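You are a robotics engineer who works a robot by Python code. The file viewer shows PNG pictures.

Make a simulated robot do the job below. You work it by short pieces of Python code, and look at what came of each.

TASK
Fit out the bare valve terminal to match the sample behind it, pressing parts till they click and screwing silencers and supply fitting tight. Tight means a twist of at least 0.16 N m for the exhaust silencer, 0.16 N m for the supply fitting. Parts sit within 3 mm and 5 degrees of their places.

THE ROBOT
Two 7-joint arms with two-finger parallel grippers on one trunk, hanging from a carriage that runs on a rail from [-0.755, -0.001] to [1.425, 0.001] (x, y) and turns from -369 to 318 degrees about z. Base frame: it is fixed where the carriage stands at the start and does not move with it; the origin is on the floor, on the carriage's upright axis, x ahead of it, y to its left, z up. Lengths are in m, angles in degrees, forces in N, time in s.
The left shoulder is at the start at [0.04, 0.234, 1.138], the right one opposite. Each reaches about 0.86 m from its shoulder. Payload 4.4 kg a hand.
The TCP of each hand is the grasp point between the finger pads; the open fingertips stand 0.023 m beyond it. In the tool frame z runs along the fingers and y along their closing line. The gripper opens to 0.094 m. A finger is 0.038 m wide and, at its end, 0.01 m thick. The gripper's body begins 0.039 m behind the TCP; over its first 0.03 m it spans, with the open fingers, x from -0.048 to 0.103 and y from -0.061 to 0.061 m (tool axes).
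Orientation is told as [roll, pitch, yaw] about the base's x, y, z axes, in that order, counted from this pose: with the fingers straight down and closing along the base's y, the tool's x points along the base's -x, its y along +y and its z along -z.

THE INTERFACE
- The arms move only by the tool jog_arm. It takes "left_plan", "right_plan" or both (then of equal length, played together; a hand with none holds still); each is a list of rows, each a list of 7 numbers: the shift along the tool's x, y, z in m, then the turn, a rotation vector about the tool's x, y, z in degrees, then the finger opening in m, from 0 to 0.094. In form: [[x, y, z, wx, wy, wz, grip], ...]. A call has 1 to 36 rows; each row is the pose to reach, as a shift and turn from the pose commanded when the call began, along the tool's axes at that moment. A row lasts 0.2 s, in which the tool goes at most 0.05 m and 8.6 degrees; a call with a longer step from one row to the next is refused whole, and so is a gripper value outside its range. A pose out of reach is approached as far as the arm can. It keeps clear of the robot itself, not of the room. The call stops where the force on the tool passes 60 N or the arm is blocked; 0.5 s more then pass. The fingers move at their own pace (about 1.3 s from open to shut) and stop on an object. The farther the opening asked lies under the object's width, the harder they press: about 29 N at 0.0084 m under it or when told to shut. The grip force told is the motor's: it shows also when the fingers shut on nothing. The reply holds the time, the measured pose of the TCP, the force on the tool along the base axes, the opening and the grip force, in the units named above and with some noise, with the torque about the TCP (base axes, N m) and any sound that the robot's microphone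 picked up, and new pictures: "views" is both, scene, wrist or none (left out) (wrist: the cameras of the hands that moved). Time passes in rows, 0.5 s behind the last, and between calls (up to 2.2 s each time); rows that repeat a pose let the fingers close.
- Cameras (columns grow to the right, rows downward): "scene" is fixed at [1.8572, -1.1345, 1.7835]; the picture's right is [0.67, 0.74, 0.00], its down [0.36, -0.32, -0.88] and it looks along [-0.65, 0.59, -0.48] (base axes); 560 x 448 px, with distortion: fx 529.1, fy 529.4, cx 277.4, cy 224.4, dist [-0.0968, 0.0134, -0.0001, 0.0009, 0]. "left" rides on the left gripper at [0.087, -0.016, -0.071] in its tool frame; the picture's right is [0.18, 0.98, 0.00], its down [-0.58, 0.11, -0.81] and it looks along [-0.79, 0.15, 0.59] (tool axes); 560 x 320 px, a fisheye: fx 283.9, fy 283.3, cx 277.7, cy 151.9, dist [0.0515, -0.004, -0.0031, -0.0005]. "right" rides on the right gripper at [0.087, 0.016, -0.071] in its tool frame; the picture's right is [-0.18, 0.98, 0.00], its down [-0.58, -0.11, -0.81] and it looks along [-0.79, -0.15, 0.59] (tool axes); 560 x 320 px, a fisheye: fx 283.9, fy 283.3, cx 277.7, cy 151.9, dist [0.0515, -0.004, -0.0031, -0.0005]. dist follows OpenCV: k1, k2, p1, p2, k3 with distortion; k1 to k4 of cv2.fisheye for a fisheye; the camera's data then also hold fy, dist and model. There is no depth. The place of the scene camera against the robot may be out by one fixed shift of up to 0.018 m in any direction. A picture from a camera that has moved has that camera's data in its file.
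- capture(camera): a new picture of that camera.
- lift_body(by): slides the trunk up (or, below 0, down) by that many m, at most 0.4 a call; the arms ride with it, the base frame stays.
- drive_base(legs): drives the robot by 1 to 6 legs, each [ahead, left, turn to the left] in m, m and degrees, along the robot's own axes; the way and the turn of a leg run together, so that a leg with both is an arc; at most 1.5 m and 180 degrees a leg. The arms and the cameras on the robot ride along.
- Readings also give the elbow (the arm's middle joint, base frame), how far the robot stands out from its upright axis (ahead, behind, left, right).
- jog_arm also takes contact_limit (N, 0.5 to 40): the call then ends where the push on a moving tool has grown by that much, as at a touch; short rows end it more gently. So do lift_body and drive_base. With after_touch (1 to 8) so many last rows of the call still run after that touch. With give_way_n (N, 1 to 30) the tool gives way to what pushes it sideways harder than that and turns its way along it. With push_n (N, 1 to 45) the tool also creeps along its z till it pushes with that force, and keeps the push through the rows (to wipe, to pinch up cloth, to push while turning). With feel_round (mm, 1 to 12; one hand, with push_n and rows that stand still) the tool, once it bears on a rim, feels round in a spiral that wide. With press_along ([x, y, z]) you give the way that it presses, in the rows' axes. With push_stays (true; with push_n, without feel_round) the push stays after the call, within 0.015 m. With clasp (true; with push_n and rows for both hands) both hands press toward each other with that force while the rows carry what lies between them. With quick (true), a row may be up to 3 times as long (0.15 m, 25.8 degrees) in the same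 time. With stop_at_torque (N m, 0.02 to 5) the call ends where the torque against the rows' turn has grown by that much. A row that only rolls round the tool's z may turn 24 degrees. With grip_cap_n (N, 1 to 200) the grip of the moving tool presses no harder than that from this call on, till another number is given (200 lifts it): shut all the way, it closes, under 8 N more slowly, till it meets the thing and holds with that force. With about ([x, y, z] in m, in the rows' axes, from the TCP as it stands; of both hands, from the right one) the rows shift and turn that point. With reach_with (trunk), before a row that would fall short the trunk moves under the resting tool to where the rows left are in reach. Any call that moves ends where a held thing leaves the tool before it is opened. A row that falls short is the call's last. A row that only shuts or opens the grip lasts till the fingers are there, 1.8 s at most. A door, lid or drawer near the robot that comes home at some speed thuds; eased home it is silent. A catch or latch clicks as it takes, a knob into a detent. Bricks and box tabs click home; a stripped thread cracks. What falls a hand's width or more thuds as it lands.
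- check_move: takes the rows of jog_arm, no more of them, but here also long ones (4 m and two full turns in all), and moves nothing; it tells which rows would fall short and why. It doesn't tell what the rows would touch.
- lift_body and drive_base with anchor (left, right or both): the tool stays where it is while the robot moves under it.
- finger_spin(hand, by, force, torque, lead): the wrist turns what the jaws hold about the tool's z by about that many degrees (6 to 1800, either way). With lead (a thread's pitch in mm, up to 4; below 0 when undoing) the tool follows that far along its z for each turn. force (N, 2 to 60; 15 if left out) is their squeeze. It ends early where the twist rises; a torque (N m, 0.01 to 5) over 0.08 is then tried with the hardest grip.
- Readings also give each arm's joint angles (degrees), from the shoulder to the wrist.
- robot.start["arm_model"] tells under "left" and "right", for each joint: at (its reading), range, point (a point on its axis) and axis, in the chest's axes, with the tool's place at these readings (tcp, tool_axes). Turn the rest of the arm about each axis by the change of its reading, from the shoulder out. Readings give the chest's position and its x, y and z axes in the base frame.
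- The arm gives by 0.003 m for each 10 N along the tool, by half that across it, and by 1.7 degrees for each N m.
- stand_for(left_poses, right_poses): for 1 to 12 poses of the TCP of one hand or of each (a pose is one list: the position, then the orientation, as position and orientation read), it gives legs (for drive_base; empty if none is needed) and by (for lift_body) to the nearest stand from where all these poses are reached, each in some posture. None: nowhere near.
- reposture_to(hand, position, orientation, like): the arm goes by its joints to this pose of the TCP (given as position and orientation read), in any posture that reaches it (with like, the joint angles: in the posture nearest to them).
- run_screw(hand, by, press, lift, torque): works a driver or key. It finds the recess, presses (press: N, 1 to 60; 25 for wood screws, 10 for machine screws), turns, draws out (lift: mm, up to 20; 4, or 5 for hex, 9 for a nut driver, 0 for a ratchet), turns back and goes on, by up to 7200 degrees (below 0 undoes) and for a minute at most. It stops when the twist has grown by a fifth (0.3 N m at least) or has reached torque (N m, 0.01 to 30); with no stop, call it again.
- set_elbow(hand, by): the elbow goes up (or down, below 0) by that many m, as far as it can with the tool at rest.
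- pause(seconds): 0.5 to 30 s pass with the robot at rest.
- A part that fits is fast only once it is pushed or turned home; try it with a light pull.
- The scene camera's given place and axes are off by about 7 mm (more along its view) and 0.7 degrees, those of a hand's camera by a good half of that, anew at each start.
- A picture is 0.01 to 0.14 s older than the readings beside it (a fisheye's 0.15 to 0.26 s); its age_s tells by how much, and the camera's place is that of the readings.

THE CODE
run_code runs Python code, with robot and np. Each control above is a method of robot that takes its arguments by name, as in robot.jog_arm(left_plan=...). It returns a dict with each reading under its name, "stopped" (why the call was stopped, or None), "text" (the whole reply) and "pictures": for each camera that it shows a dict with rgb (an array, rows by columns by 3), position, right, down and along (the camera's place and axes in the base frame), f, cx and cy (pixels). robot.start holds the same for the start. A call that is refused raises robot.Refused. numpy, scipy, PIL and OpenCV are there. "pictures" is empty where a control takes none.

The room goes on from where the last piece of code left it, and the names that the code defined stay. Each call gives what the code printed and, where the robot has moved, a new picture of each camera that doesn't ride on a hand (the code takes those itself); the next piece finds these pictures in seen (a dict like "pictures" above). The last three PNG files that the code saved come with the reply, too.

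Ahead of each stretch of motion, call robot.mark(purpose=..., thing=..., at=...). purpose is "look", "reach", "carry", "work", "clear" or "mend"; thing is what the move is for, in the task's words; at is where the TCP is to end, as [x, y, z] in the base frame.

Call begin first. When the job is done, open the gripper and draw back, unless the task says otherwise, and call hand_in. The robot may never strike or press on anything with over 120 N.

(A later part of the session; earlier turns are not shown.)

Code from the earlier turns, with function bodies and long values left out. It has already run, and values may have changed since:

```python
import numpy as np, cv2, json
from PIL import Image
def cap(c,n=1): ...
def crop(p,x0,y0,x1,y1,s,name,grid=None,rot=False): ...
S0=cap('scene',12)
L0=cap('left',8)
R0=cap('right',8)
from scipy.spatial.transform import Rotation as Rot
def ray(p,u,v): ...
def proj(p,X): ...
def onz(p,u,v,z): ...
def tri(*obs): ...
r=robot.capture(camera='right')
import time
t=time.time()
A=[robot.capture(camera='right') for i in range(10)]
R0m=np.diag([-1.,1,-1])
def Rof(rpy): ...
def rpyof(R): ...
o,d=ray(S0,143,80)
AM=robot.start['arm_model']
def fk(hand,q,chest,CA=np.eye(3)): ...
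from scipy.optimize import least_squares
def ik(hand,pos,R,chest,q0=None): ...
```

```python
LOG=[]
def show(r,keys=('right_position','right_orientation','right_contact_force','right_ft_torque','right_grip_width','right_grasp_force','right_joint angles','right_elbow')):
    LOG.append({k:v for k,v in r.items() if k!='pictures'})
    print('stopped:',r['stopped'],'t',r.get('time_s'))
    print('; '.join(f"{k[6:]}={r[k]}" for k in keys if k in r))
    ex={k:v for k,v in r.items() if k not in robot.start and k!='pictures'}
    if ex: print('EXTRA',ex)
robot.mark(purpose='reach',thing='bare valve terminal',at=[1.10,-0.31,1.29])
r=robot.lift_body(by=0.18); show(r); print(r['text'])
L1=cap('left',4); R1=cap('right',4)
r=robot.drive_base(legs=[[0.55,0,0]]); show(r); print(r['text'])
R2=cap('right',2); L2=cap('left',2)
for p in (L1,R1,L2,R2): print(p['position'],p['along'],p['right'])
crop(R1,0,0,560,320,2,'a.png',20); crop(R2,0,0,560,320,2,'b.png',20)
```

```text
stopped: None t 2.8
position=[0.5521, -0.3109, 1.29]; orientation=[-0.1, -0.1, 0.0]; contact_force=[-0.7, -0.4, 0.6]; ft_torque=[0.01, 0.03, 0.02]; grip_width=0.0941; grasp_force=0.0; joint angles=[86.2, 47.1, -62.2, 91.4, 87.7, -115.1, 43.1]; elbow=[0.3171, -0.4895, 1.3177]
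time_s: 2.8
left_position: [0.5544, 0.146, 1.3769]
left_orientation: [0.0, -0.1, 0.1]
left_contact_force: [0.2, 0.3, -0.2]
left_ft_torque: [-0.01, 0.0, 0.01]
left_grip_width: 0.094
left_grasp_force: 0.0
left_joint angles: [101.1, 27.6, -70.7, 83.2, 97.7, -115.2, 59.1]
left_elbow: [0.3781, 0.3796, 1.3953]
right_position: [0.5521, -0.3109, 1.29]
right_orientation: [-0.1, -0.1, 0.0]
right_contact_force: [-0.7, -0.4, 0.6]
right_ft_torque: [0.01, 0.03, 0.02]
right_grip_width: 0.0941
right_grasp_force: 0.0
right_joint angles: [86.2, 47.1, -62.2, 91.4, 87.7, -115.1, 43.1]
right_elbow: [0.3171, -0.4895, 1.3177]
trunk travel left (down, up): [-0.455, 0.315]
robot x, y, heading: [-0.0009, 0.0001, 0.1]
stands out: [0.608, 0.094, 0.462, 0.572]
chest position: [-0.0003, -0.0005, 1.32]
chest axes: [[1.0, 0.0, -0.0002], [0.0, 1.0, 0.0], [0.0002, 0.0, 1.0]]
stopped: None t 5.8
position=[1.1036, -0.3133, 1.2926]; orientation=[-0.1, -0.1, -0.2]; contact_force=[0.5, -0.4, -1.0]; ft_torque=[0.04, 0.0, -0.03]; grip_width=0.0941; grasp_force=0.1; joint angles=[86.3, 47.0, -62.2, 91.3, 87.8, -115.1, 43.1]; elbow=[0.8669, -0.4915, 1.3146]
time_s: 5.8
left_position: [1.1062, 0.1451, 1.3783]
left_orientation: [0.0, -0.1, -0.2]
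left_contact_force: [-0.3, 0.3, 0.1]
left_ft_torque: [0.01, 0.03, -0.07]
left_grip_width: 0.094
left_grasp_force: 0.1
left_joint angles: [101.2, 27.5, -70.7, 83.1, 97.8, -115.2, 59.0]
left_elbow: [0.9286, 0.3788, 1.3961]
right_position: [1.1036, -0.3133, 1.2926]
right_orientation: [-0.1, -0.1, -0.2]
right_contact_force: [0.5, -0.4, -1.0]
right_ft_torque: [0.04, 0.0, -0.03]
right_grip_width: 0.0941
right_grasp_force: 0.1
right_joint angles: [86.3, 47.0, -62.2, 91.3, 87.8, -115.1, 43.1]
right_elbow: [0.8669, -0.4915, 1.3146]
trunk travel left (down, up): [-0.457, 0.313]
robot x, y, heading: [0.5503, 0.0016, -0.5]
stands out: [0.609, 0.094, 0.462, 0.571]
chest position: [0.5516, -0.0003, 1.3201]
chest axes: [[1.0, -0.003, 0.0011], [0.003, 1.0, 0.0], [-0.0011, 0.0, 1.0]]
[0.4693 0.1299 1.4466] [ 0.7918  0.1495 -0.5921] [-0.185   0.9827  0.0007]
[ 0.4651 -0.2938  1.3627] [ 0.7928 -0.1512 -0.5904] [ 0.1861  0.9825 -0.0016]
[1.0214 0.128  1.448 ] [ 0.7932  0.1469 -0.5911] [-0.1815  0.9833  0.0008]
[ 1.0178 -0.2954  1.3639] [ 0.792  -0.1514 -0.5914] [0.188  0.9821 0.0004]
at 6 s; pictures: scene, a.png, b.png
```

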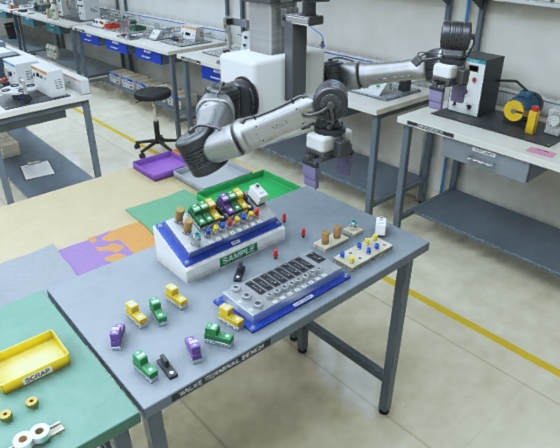

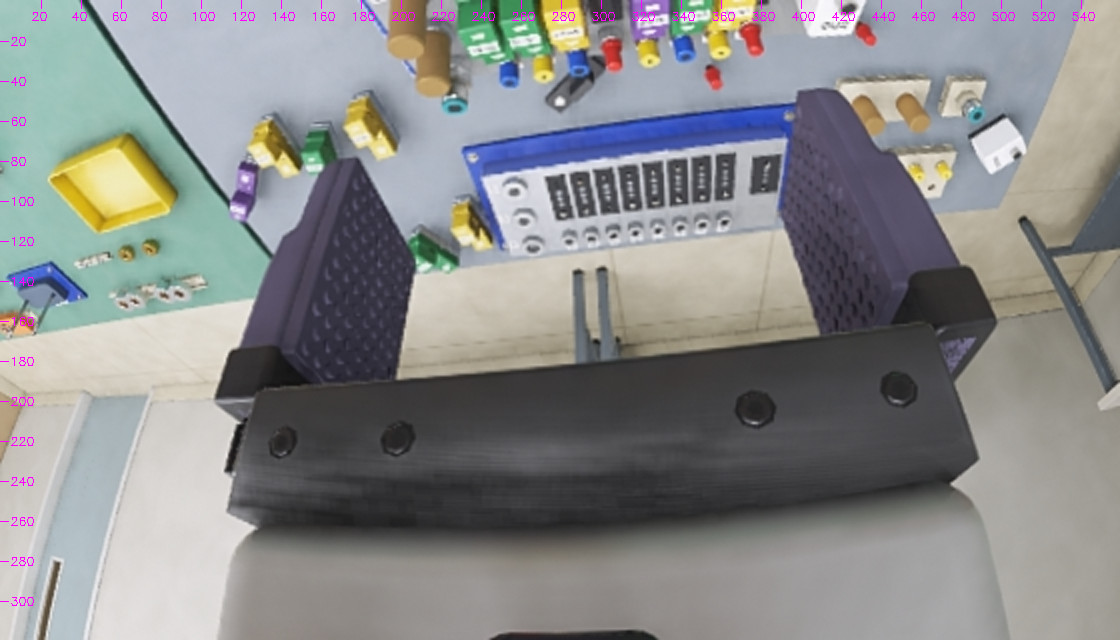

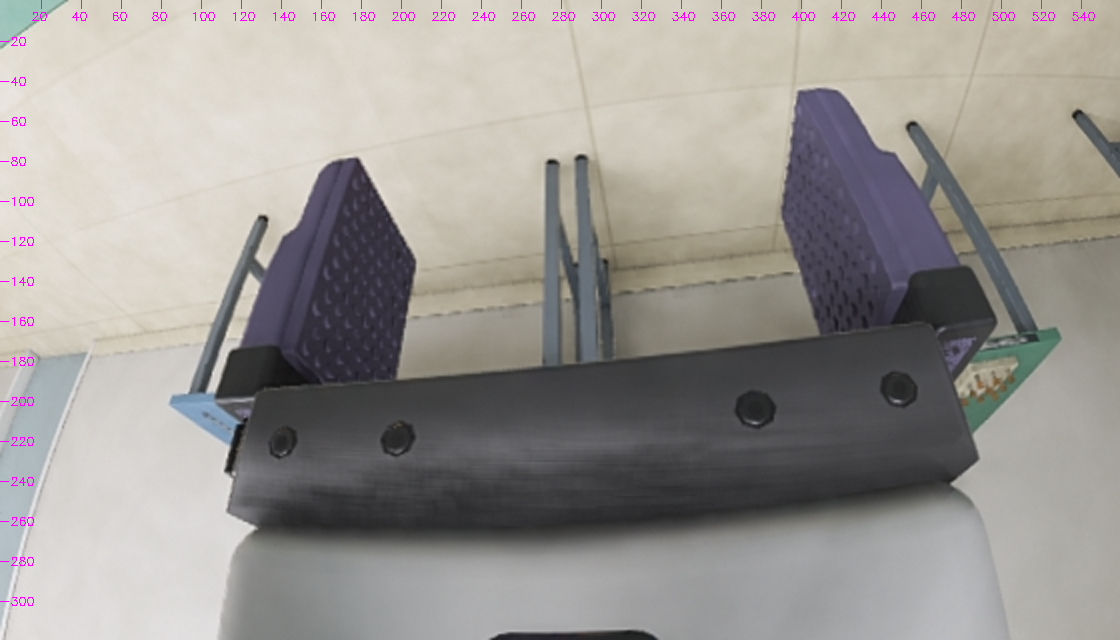

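```python
CMD={'p':np.array([1.1038,-0.3128,1.2922]),'e':np.array([-0.05,-0.05,-0.2]),'g':0.094}
def mkpath(wps,v=0.04,w=7.5,rad=0.03,ease=True,minrows=2):
    # wps: list of (pos, rpy, grip); starts at CMD
    Q=[np.r_[CMD['p'],CMD['e'],CMD['g']]]
    for p,e,g in wps:
        Q.append(np.r_[p,Q[-1][3:6] if e is None else e,Q[-1][6] if g is None else g])
    def L(a,b): return max(np.linalg.norm(a[:3]-b[:3])/v,np.degrees(Rot.from_matrix(Rof(a[3:6])@Rof(b[3:6]).T).magnitude())/w if np.abs(a[3:6]-b[3:6]).max()<90 else np.linalg.norm(a[3:6]-b[3:6])/w,1e-6)
    D=[Q[0]]
    for i in range(1,len(Q)-1):
        a,b,c=Q[i-1],Q[i],Q[i+1]
        fa=min(.5,rad/max(np.linalg.norm(a[:3]-b[:3]),1e-6)); fc=min(.5,rad/max(np.linalg.norm(c[:3]-b[:3]),1e-6))
        p0=b+(a-b)*fa; p2=b+(c-b)*fc
        for t in np.linspace(0,1,9): D.append((1-t)**2*p0+2*t*(1-t)*b+t*t*p2)
    D.append(Q[-1]); D=np.array(D)
    s=np.r_[0,np.cumsum([L(D[i],D[i+1]) for i in range(len(D)-1)])]
    n=max(minrows,int(np.ceil(s[-1]+(1.5 if ease else 0))))
    wt=np.ones(n)
    if ease and n>=4: wt[0]=.5; wt[-1]=.3; wt[-2]=.7
    ss=np.cumsum(wt)/wt.sum()*s[-1]
    return np.array([[np.interp(x,s,D[:,k]) for k in range(7)] for x in ss])
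def torows(path):
    R=Rof(CMD['e']); rows=[]; prev=np.zeros(3)
    for q in path:
        rv=np.degrees(Rot.from_matrix(R.T@Rof(q[3:6])).as_rotvec()); a=np.linalg.norm(rv)
        if a>1e-6:
            alt=rv-rv/a*360
            if np.linalg.norm(alt-prev)<np.linalg.norm(rv-prev): rv=alt
        prev=rv
        rows.append([float(x) for x in np.r_[R.T@(q[:3]-CMD['p']),rv,np.clip(q[6],0,0.094)]])
    return rows
def run(path,quiet=False,**kw):
    path=np.array(path)
    r=robot.jog_arm(right_plan=torows(path),**kw)
    if r['stopped'] is None and 'push_n' not in kw and 'give_way_n' not in kw:
        CMD['p']=path[-1][:3].copy(); CMD['e']=path[-1][3:6].copy()
    else:
        CMD['p']=np.array(r['right_position'],float); CMD['e']=path[-1][3:6].copy()
    CMD['g']=float(path[-1][6]); CMD['last']=r
    if not quiet:
        show(r); print('  meas-cmd mm',((np.array(r['right_position'])-path[-1][:3])*1000).round(1))
    return r
def go(wps,v=0.04,w=7.5,rad=0.03,hold=0,**kw):
    path=mkpath(wps,v,w,rad)
    if hold: path=np.vstack([path]+[path[-1]]*hold)
    assert len(path)<=36,len(path)
    return run(path,**kw)
def chk(wps,**k):
    r=robot.check_move(right_plan=torows(mkpath(wps,**k))); print(r['text'])
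V={}
def snap(name,n=4):
    p=cap('right',n); p['cmd']=(CMD['p'].copy(),CMD['e'].copy(),CMD['g']); r=CMD.get('last'); 
    p['meas']=(np.array(r['right_position']),np.array(r['right_orientation'])); p['gw']=r['right_grip_width']
    V[name]=p; return p
wp=[([0.84,-0.27,1.06],[0,0,0],None)]
chk(wp)
robot.mark(purpose='reach',thing='blanking plate',at=[0.84,-0.27,1.06])
go(wp)
p=snap('v1'); print(p['position'],p['along'],p['right']); crop(p,0,0,560,200,3,'a.png',20)
```

```text
right hand would fall short: row 10, 11 (row 10: joint 4 at its end (1 is at the shoulder); short by 0.009 m and 0.0 degrees; the last pose is in reach with the trunk moved by 0.05 m; with reach_with the robot looks for a place from which the rows are in reach)
stopped: None t 8.8
position=[0.8551, -0.272, 1.0724]; orientation=[-0.1, 0.0, -0.2]; contact_force=[-0.3, 0.4, 0.2]; ft_torque=[0.02, -0.01, 0.0]; grip_width=0.0941; grasp_force=0.1; joint angles=[66.4, 70.0, -83.7, 143.9, 72.4, -87.1, 73.8]; elbow=[0.7345, -0.5771, 1.2594]
EXTRA {'right hand out of reach, approached as far as the arm can': 'row 10 (row 10: joint 4 at its end (1 is at the shoulder); short by 0.008 m and 0.0 degrees)', "right joints allow a turn about the tool's z of": [100.0, -240.0]}
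  meas-cmd mm [15.1 -2.  12.4]
[ 0.7678 -0.2568  1.1419] [ 0.7923 -0.1504 -0.5914] [ 0.1861  0.9825 -0.0006]
at 9 s; pictures: scene, a.png
```

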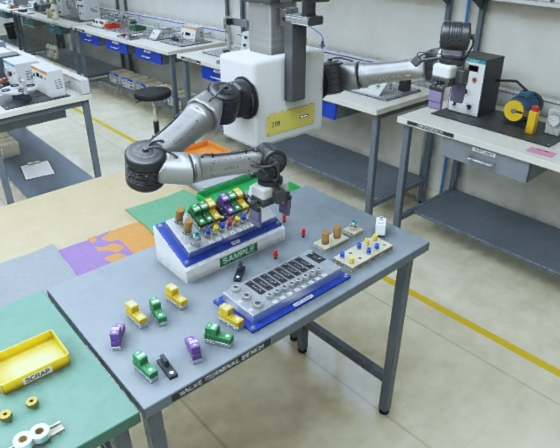

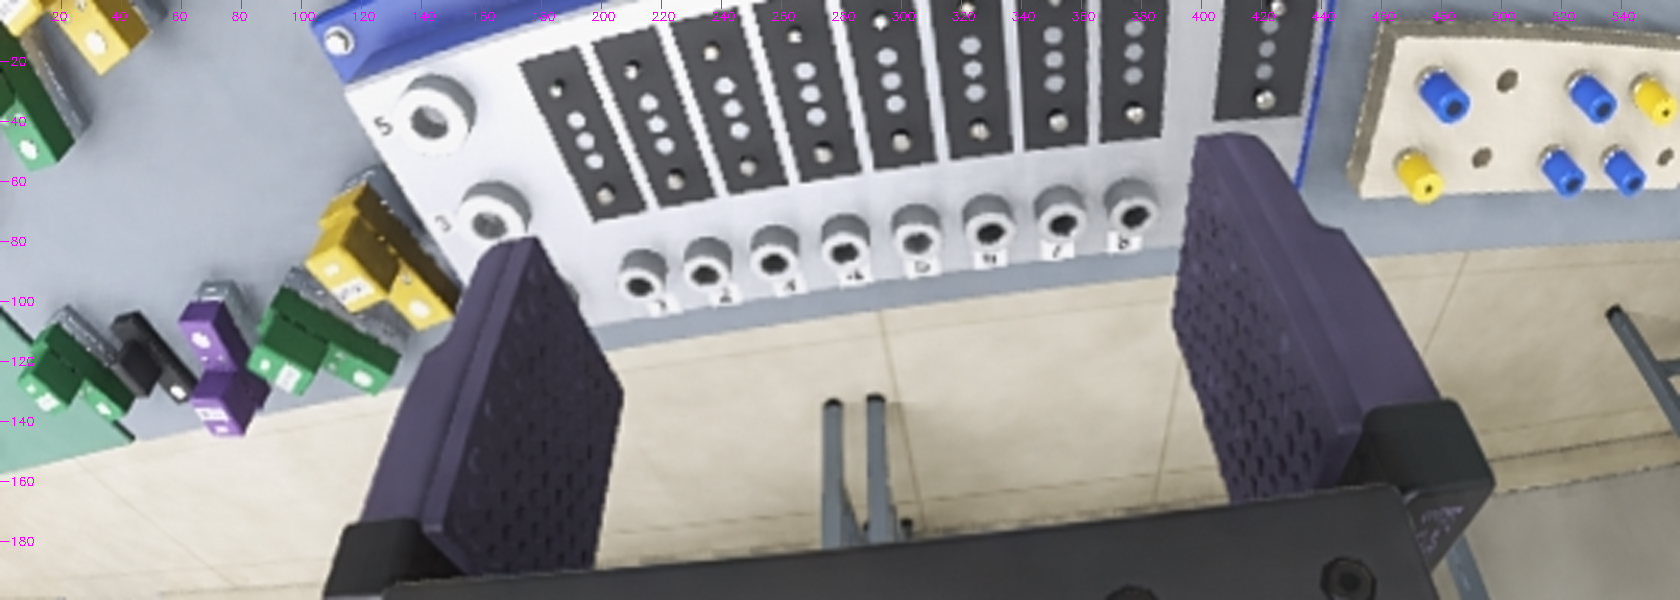

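```python
CMD['p']=np.array([0.8551,-0.272,1.0724]); CMD['e']=np.array([-0.05,0,-0.15])
p=snap('v1',8)
crop(p,100,0,300,125,7,'a.png',10); crop(p,270,0,470,125,7,'b.png',10); crop(R1,215,0,405,135,7,'c.png',10)
```

```text
at 9 s; pictures: a.png, b.png, c.png
```

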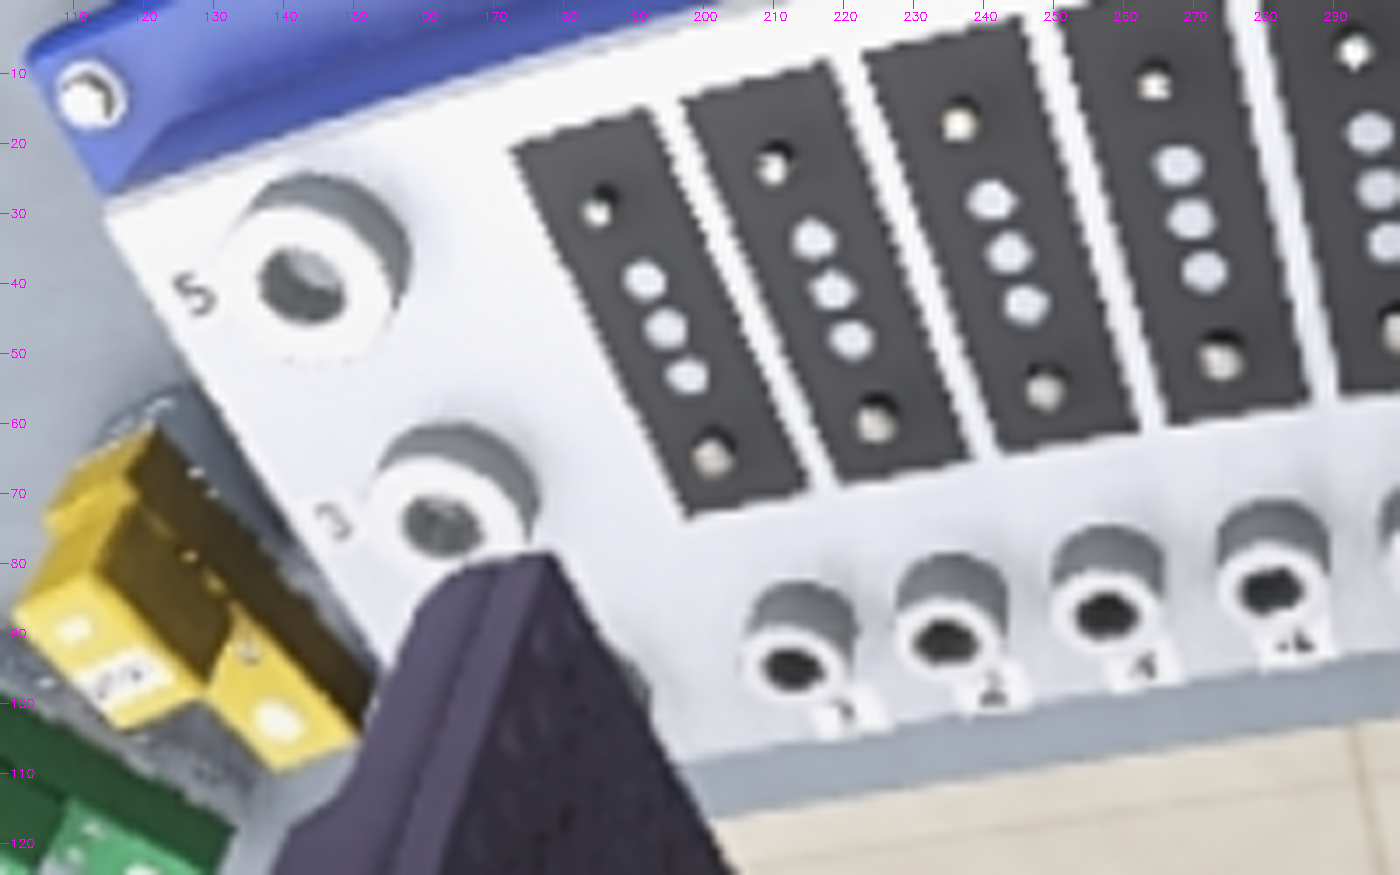

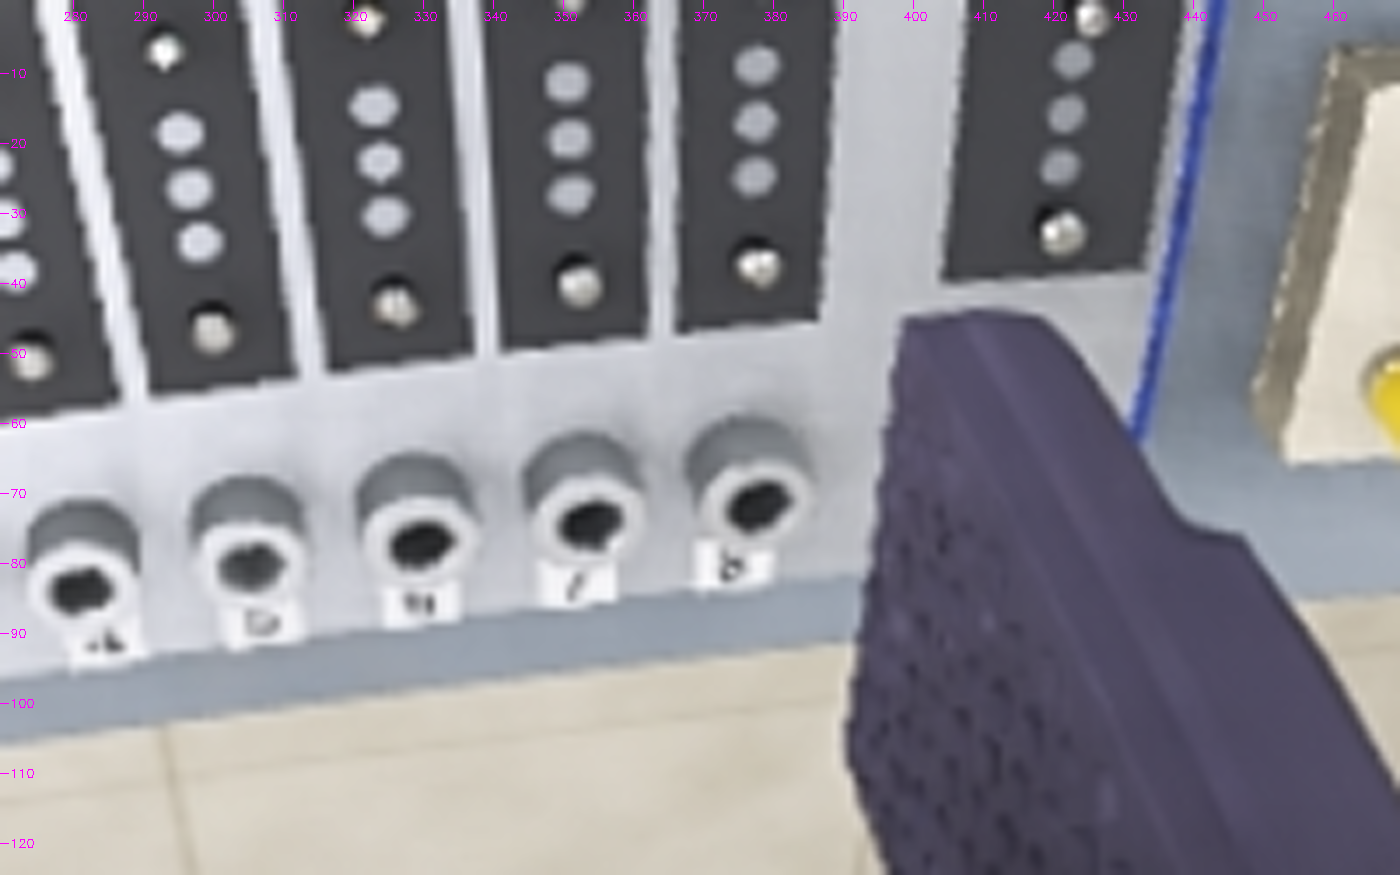

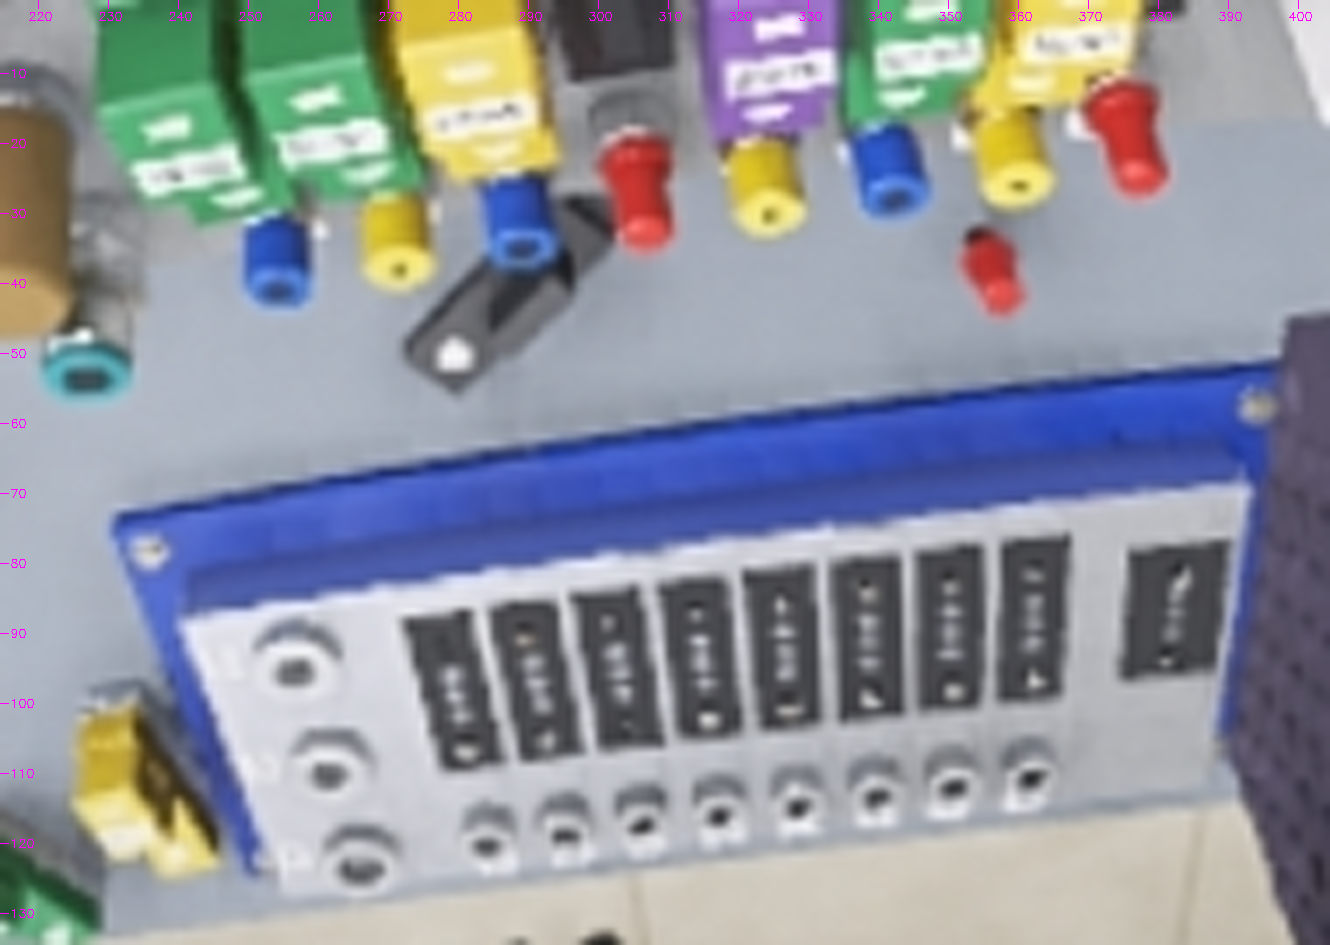

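```python
v1=V['v1']
print('g1 back-left',tri((v1,172,20.8),(R1,272,88),(L0,17,94.8),(R0,271.7,155.3)))
print('g1 front-left',tri((v1,197.3,74),(R1,277.5,109.8),(L0,28,115.8)))
print('g8 front-right',tri((v1,386.5,45.3),(R1,366,99.3),(L0,100.8,122)))
print('port1',tri((v1,212.3,94.8),(R1,284,120.3),(L0,34.8,126)))
print('port7',tri((v1,353.8,74.3),(R1,350.8,112.2),(L0,88,132.2)))
print('port8',tri((v1,378,71.5),(R1,361.6,110.8)))
print('p5',tri((v1,142.2,40.5),(R1,256.5,95.3),(L0,5.8,99.3)))
print('p3',tri((v1,162.2,74.7),(R1,261.4,110),(L0,14.5,113)))
print('screw',tri((v1,112.3,13.5),(R1,235.7,78.3)))
def rect(p,x0,x1,y0,y1,z,res=0.0003,name=None,grid=0.01,marks=None):
    # top-down: image right = +y, image down = +x  (as seen from the front of the table)
    ys=np.arange(y0,y1,res); xs=np.arange(x0,x1,res); Y,X=np.meshgrid(ys,xs)
    uv=proj(p,np.stack([X,Y,np.full_like(X,z)],-1)).astype(np.float32)
    a=cv2.remap(p['rgb'],uv[...,0],uv[...,1],cv2.INTER_CUBIC)
    if name:
        b=a.copy()
        for y in np.arange(np.ceil(y0/grid)*grid,y1,grid):
            c=int(round((y-y0)/res)); cv2.line(b,(c,0),(c,8),(255,0,255),1); cv2.putText(b,f'{y*1000:.0f}',(c-14,20),0,0.36,(255,0,255),1)
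        for x in np.arange(np.ceil(x0/grid)*grid,x1,grid):
            c=int(round((x-x0)/res)); cv2.line(b,(0,c),(8,c),(255,0,255),1); cv2.putText(b,f'{x*1000:.0f}',(10,c+4),0,0.36,(255,0,255),1)
        for m in (marks if marks is not None else []):
            cv2.drawMarker(b,(int(round((m[1]-y0)/res)),int(round((m[0]-x0)/res))),(255,0,0),cv2.MARKER_CROSS,9,1)
        Image.fromarray(b).save(name)
    return a
_=rect(v1,0.83,1.02,-0.46,-0.06,0.894,0.00028,'a.png',0.02)
```

```text
g1 back-left (array([ 0.87  , -0.3829,  0.8883]), [2.4, 2.6, 2.2, 2.1])
g1 front-left (array([ 0.9374, -0.3832,  0.8918]), [3.8, 3.6, 2.1])
g8 front-right (array([ 0.9373, -0.1748,  0.8902]), [2.4, 2.4, 0.6])
port1 (array([ 0.9661, -0.3731,  0.8993]), [2.6, 2.0, 1.2])
port7 (array([ 0.9631, -0.2124,  0.902 ]), [2.1, 2.5, 0.6])
port8 (array([ 0.9768, -0.1818,  0.8865]), [1.9, 1.9])
p5 (array([ 0.8783, -0.4203,  0.8966]), [2.4, 3.1, 2.0])
p3 (array([ 0.9255, -0.42  ,  0.8966]), [2.7, 2.9, 1.7])
screw (array([ 0.8547, -0.4677,  0.85  ]), [1.4, 1.4])
at 9 s; pictures: a.png
```

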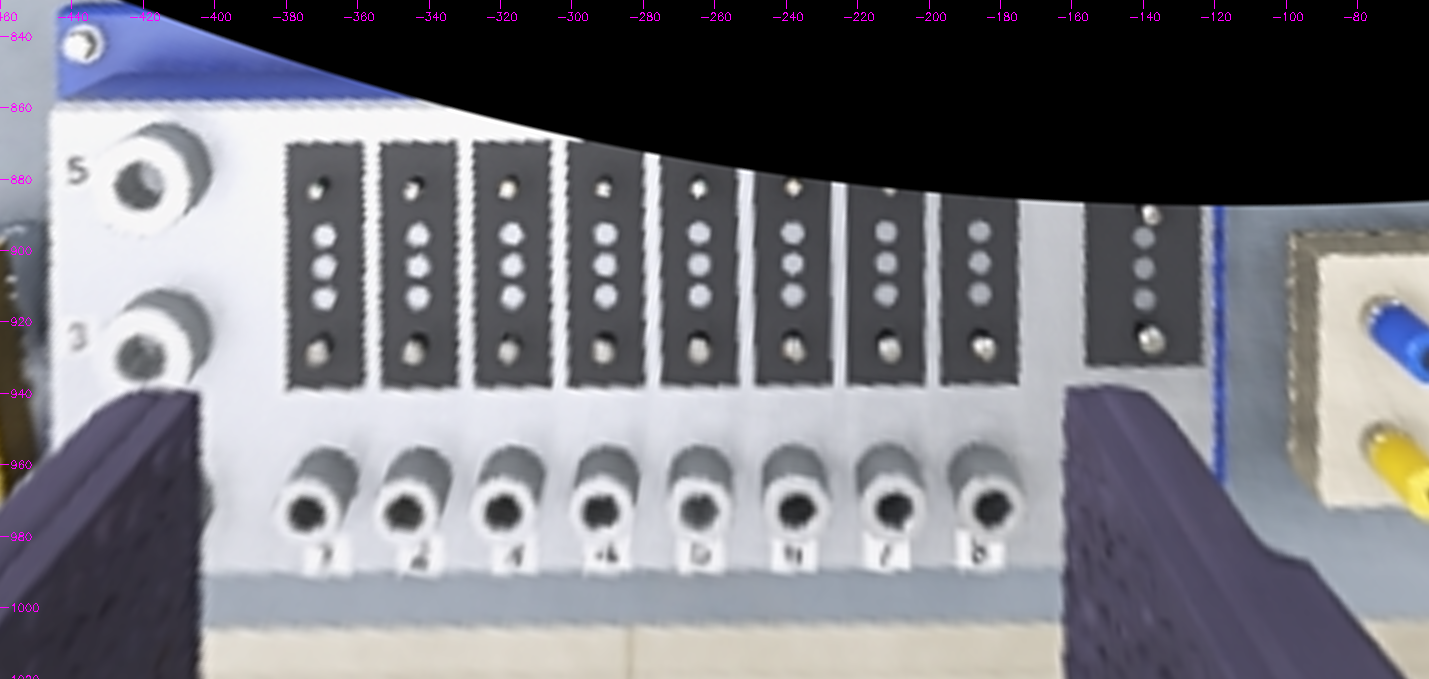

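```python
print('dot',tri((R1,279.3,50.5),(S0,237,276),(L0,21.8,61.3)))
for uv in [(279.3,50.5),(271.8,49.5),(279.8,56),(302.5,33),(296,27.5)]: print(onz(R1,*uv,0.865))
def go(wps,v=0.04,w=7.5,rad=0.03,hold=0,check=True,**kw):
    path=mkpath(wps,v,w,rad)
    if hold: path=np.vstack([path]+[path[-1]]*hold)
    assert len(path)<=36,len(path)
    if check:
        t=robot.check_move(right_plan=torows(path))['text']
        if 'short' in t: raise RuntimeError(t)
    return run(path,**kw)
robot.mark(purpose='reach',thing='blanking plate',at=[0.87,-0.35,1.0])
go([([0.87,-0.35,1.0],[0,0,90],0.07)])
p=snap('v2',6); print(p['position'],p['along'],p['right']); crop(p,0,0,560,200,3,'a.png',20)
```

```text
dot (array([ 0.7875, -0.342 ,  0.8733]), [10.5, 7.3, 4.9])
[ 0.7884 -0.3525  0.865 ]
[ 0.7831 -0.3671  0.865 ]
[ 0.8022 -0.354   0.865 ]
[ 0.7554 -0.3004  0.865 ]
[ 0.741  -0.3111  0.865 ]
stopped: None t 12.5
position=[0.8681, -0.3499, 0.9993]; orientation=[0.2, 0.3, 90.3]; contact_force=[-0.4, 0.2, -0.6]; ft_torque=[0.0, -0.01, -0.03]; grip_width=0.0727; grasp_force=0.1; joint angles=[60.5, 78.4, -90.1, 132.9, 65.2, -73.7, -32.3]; elbow=[0.6815, -0.5924, 1.2664]
EXTRA {"right joints allow a turn about the tool's z of": [200.0, -140.0]}
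  meas-cmd mm [-1.9  0.1 -0.7]
[ 0.8528 -0.4369  1.0714] [ 0.1425  0.7908 -0.5952] [-0.984   0.1782  0.0011]
at 13 s; pictures: scene, a.png
```

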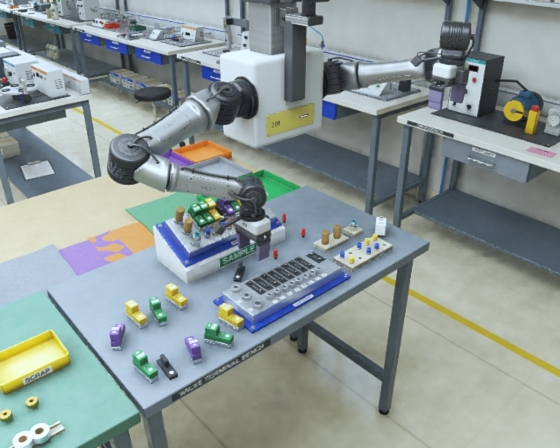

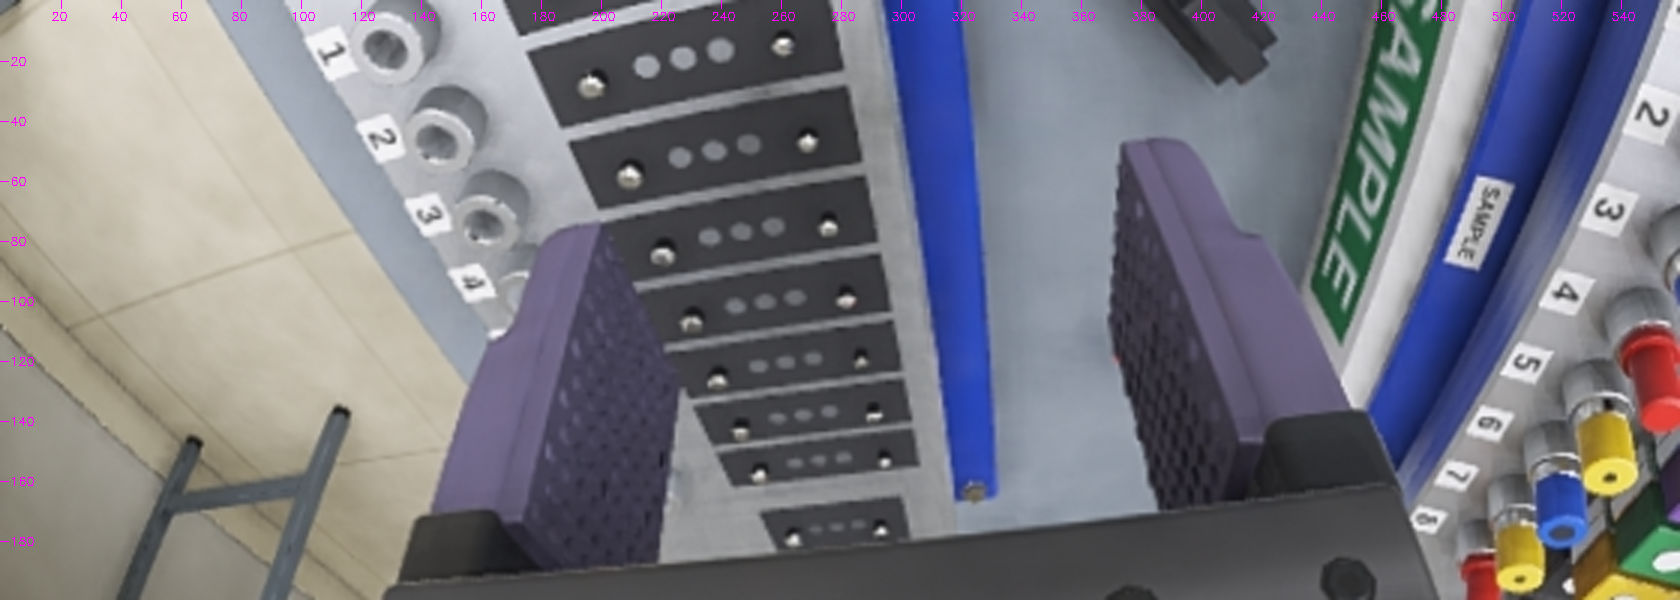

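```python
# nominal mount
def orth(M):
    u,_,vt=np.linalg.svd(M); return u@vt
al=np.array([-0.793,-0.1495,0.591]); rt=np.array([-0.185,0.9827,0.]); dn=np.cross(al,rt)
MR0=orth(np.array([rt,dn,al]).T); MT0=np.array([0.087,0.016,-0.071])
def tool_from_cam(p):
    Rc=np.array([p['right'],p['down'],p['along']]).T; R=orth(Rc)@MR0.T; return np.array(p['position'])-R@MT0,R
for k,p in [('R0',R0),('R1',R1),('R2',R2)]+list(V.items()):
    t,R=tool_from_cam(p); print(k,t,rpyof(R).round(2))
for l in LOG:
    q=l['right_joint angles']; t,R,_=fk('right',q,np.array(l['chest position']),orth(np.array(l['chest axes']).T)); print(l['right_position'],l['right_orientation'],t,rpyof(R).round(2),l['chest position'])
crop(V['v2'],90,0,340,190,5,'a.png',10)
```

```text
R0 [ 0.554  -0.3112  1.1101] [0.01 0.   0.13]
R1 [ 0.5521 -0.31    1.2917] [-0.09 -0.01 -0.06]
R2 [ 1.1047 -0.3116  1.2928] [ 0.03  0.03 -0.17]
v1 [ 0.8547 -0.2729  1.0708] [-0.02  0.04 -0.06]
v2 [ 0.868  -0.3502  0.9999] [ 0.12  0.29 90.4 ]
[0.5521, -0.3109, 1.29] [-0.1, -0.1, 0.0] [ 0.5521 -0.3113  1.2909] [-0.11 -0.    0.04] [-0.0003, -0.0005, 1.32]
[1.1036, -0.3133, 1.2926] [-0.1, -0.1, -0.2] [ 1.1034 -0.3121  1.2926] [-0.   -0.09 -0.08] [0.5516, -0.0003, 1.3201]
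[0.8551, -0.272, 1.0724] [-0.1, 0.0, -0.2] [ 0.8536 -0.2728  1.0718] [-0.01 -0.02 -0.06] [0.5502, 0.0001, 1.3194]
[0.8681, -0.3499, 0.9993] [0.2, 0.3, 90.3] [ 0.8672 -0.3496  0.9992] [ 0.22  0.32 90.33] [0.5502, 0.0002, 1.3194]
at 13 s; pictures: a.png
```

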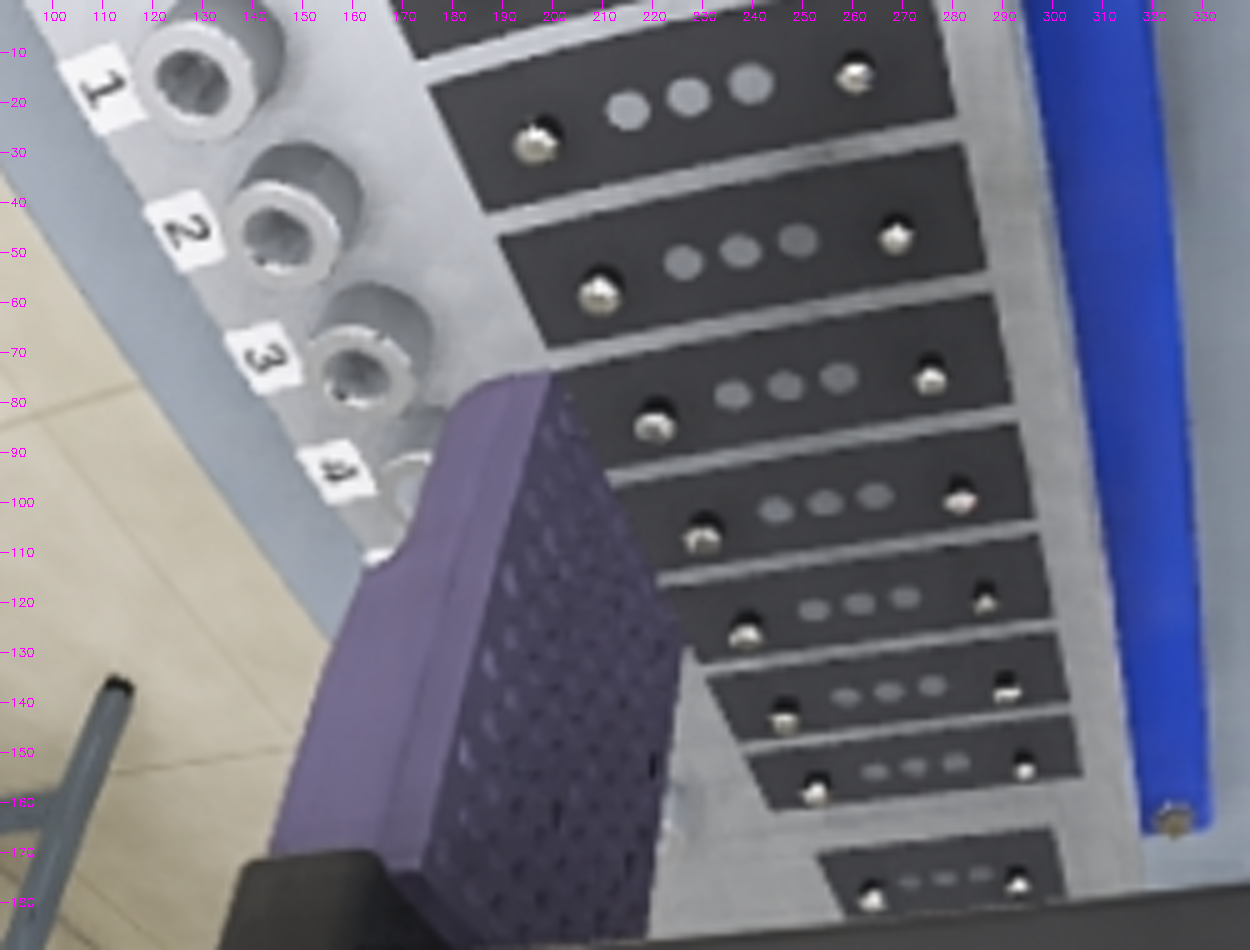

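```python
from scipy import ndimage as ndi
def est_pose(p,r):
    ts=[];Rs=[]
    t,R=tool_from_cam(p); ts.append(t);Rs.append(R)
    ts.append(np.array(r['right_position'],float)); Rs.append(Rof(r['right_orientation']))
    t,R,_=fk('right',r['right_joint angles'],np.array(r['chest position']),orth(np.array(r['chest axes']).T)); ts.append(t);Rs.append(R)
    return np.mean(ts,0),orth(np.mean(Rs,0))
R0['T']=est_pose(R0,robot.start); R1['T']=est_pose(R1,LOG[0]); V['v1']['T']=est_pose(V['v1'],LOG[2]); V['v2']['T']=est_pose(V['v2'],LOG[3])
V['R0']=R0;V['R1']=R1
def snap(name,n=4):
    p=cap('right',n); p['cmd']=(CMD['p'].copy(),CMD['e'].copy(),CMD['g']); r=CMD.get('last'); p['gw']=r['right_grip_width']
    p['T']=est_pose(p,r); V[name]=p; return cam(name)
MNT=np.zeros(6); DV={}
def cam(name,mnt=None,dv=None):
    p=V[name]; m=MNT if mnt is None else mnt; d=DV.get(name,np.zeros(6)) if dv is None else dv
    t,R=p['T']; t=t+d[:3]/1000; R=Rot.from_rotvec(np.radians(d[3:])).as_matrix()@R
    Rc=R@Rot.from_rotvec(np.radians(m[3:])).as_matrix()@MR0
    q={k:p[k] for k in('rgb','f','fy','cx','cy','dist','model')}
    q.update(position=t+R@(MT0+m[:3]/1000),right=Rc[:,0],down=Rc[:,1],along=Rc[:,2],t=t,R=R); return q
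# terminal model (mm, deg): origin = middle dot of station 1
TN=['x','y','z','yaw','pitch','du','up','hp','vc','uc','gl','gc']
TM=dict(x=904.,y=-370.,z=892.,yaw=0.,pitch=26.4,du=8.8,up=61.,hp=11.,vc=230.,uc=2.,gl=34.5,gc=0.)
def W(u,v,w=0,tm=None):
    tm=tm or TM; a=np.radians(tm['yaw']); return np.array([tm['x']+u*np.cos(a)-v*np.sin(a),tm['y']+u*np.sin(a)+v*np.cos(a),tm['z']+w])/1000
def Loc(X,tm=None):
    tm=tm or TM; a=np.radians(tm['yaw']); d=np.asarray(X)*1000-[tm['x'],tm['y'],tm['z']]; return np.array([d[0]*np.cos(a)+d[1]*np.sin(a),-d[0]*np.sin(a)+d[1]*np.cos(a),d[2]])
def MP(key,tm=None):
    tm=tm or TM; k=key[0]
    if k=='d': return W(key[2]*tm['du'],(key[1]-1)*tm['pitch'],0,tm)
    if k=='c': return W(tm['uc']+key[1]*tm['du'],tm['vc'],0,tm)
    if k=='p': return W(tm['up'],(key[1]-1)*tm['pitch'],tm['hp'],tm)
    if k=='e': return W(tm['gc']+key[2]*tm['gl'],(key[1]-1)*tm['pitch'],0,tm)
OBS={} # view -> {key:(u,v,sigma)}
FP={}  # free points
def bundle(verbose=True,sp=0.45,sr=0.06):
    global MNT
    views=[v for v in OBS if OBS[v]]; fps=[k for k in FP if sum(k in OBS[v] for v in views)>=2]
    x0=np.r_[MNT,[TM[k] for k in TN],np.concatenate([DV.get(v,np.zeros(6)) for v in views]),np.concatenate([FP[k]*1000 for k in fps]) if fps else []]
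    def unpack(x):
        n=6+len(TN); tm=dict(zip(TN,x[6:n])); dv=x[n:n+6*len(views)].reshape(-1,6); fp=dict(zip(fps,x[n+6*len(views):].reshape(-1,3)/1000)); return x[:6],tm,dv,fp
    def f(x,det=False):
        m,tm,dv,fp=unpack(x); res=[m[:3]/3.0,m[3:]/0.4,[(tm['gc'])/3,(tm['gl']-34.5)/3]]; D={}; cache={}
        for v,d in zip(views,dv):
            c=cam(v,m,d); res.append(d/np.array([sp]*3+[sr]*3))
            ks=[k for k in OBS[v] if not isinstance(k,str) or k in fp]
            if not ks: continue
            for k in ks:
                if k not in cache: cache[k]=fp[k] if isinstance(k,str) else MP(k,tm)
            o=np.array([OBS[v][k] for k in ks]); e=proj(c,np.array([cache[k] for k in ks]))-o[:,:2]
            D[v]=(ks,e); e=e/o[:,2:3]; res.append((e/np.sqrt(np.sqrt(1+(e/2)**2))).ravel())
        if 'EXTRA_RES' in globals(): res.append(EXTRA_RES(m,tm,fp))
        return D if det else np.concatenate(res)
    s=least_squares(f,x0,method='lm'); m,tm,dv,fp=unpack(s.x); MNT=m.copy(); TM.update(tm); FP.update(fp)
    for v,d in zip(views,dv): DV[v]=d.copy()
    sd=np.sqrt(np.diag(np.linalg.pinv(s.jac.T@s.jac)))
    if verbose:
        print('mount',m.round(2),'sd',sd[:6].round(2)); print({k:(round(tm[k],2),round(sd[6+i],2)) for i,k in enumerate(TN)})
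        for v,(ks,e) in f(s.x,True).items(): print(v,len(ks),'rms',np.sqrt((e**2).mean()).round(2),'max',np.abs(e).max().round(2),ks[np.abs(e).max(1).argmax()],DV[v].round(2))
        for k in fps: print(k,FP[k])
OBS['v1']={('d',1,-1):(191.3,39.7,.5),('d',1,1):(197.3,53.3,.5),('d',4,-1):(267.4,23.2,.5),('d',4,1):(271,38.3,.5),('d',8,-1):(377.5,8.7,.5),('d',8,1):(377.3,24.6,.5),('c',-1):(422.8,8,.5),('c',1):(421,23.3,.5),('p',1):(212.3,94.8,.5),('p',7):(353.8,74.3,.5),('p',8):(378,71.5,.5),'t5':(142.2,40.5,.5),'t3':(162.2,74.7,.5),'s1':(112.3,13.5,.7)}
OBS['v2']={('d',2,1):(215,21.7,.5),('d',2,-1):(239.5,16.4,.5),('d',5,1):(244.5,101.5,.5),('d',5,-1):(264.3,98.7,.5),('d',8,1):(264.3,153.8,.5),('d',8,-1):(280.5,152,.5),('c',0):(278.3,175.2,.5),('p',1):(127.5,16.2,.5),('p',2):(145,47.3,.5),('p',3):(160.5,74.3,.5),'s2':(324.3,163.8,.7)}
OBS['R1']={('p',1):(284,120.3,.5),('p',4):(317.2,116,.5),('p',7):(350.8,112.2,.5),('p',8):(361.6,110.8,.5),'t5':(256.5,95.3,.5),'t3':(261.4,110,.5),'t1':(265.8,123.3,.5),'s1':(235.7,78.3,.7),'s2':(394,57.7,.7)}
OBS['R0']={'t5':(252.5,163,.7),'t3':(259,176.5,.7),'s1':(227.2,140.5,.7)}
FP.update(t5=np.array([.878,-.42,.897]),t3=np.array([.925,-.42,.897]),t1=np.array([.97,-.42,.897]),s1=np.array([.85,-.46,.87]),s2=np.array([.85,-.1,.87]))
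bundle()
```

```text
mount [ 1.68 -6.51 -0.02 -0.22 -0.62 -0.03] sd [1.26 1.1  3.   0.19 0.12 0.19]
{'x': (np.float64(909.5), np.float64(0.63)), 'y': (np.float64(-378.89), np.float64(0.78)), 'z': (np.float64(887.78), np.float64(3.8)), 'yaw': (np.float64(0.2), np.float64(0.25)), 'pitch': (np.float64(27.15), np.float64(0.26)), 'du': (np.float64(9.03), np.float64(0.16)), 'up': (np.float64(62.53), np.float64(0.9)), 'hp': (np.float64(11.29), np.float64(0.58)), 'vc': (np.float64(237.96), np.float64(2.24)), 'uc': (np.float64(2.12), np.float64(0.46)), 'gl': (np.float64(34.5), np.float64(3.0)), 'gc': (np.float64(-0.0), np.float64(3.0))}
v1 14 rms 0.17 max 0.39 ('p', 8) [-0.14 -0.14 -0.17  0.    0.01 -0.03]
v2 11 rms 0.14 max 0.31 ('d', 2, 1) [ 0.09  0.05  0.03  0.   -0.    0.01]
R1 8 rms 0.17 max 0.45 ('p', 8) [ 0.03  0.13  0.09  0.01 -0.01  0.02]
R0 3 rms 0.13 max 0.25 t5 [ 0.02 -0.05  0.06 -0.   -0.01 -0.  ]
t5 [ 0.8818 -0.4259  0.8963]
t3 [ 0.9297 -0.4255  0.8969]
s1 [ 0.8546 -0.4696  0.8574]
s2 [ 0.8521 -0.111   0.8589]
at 13 s; pictures: none, as the robot has not moved
```

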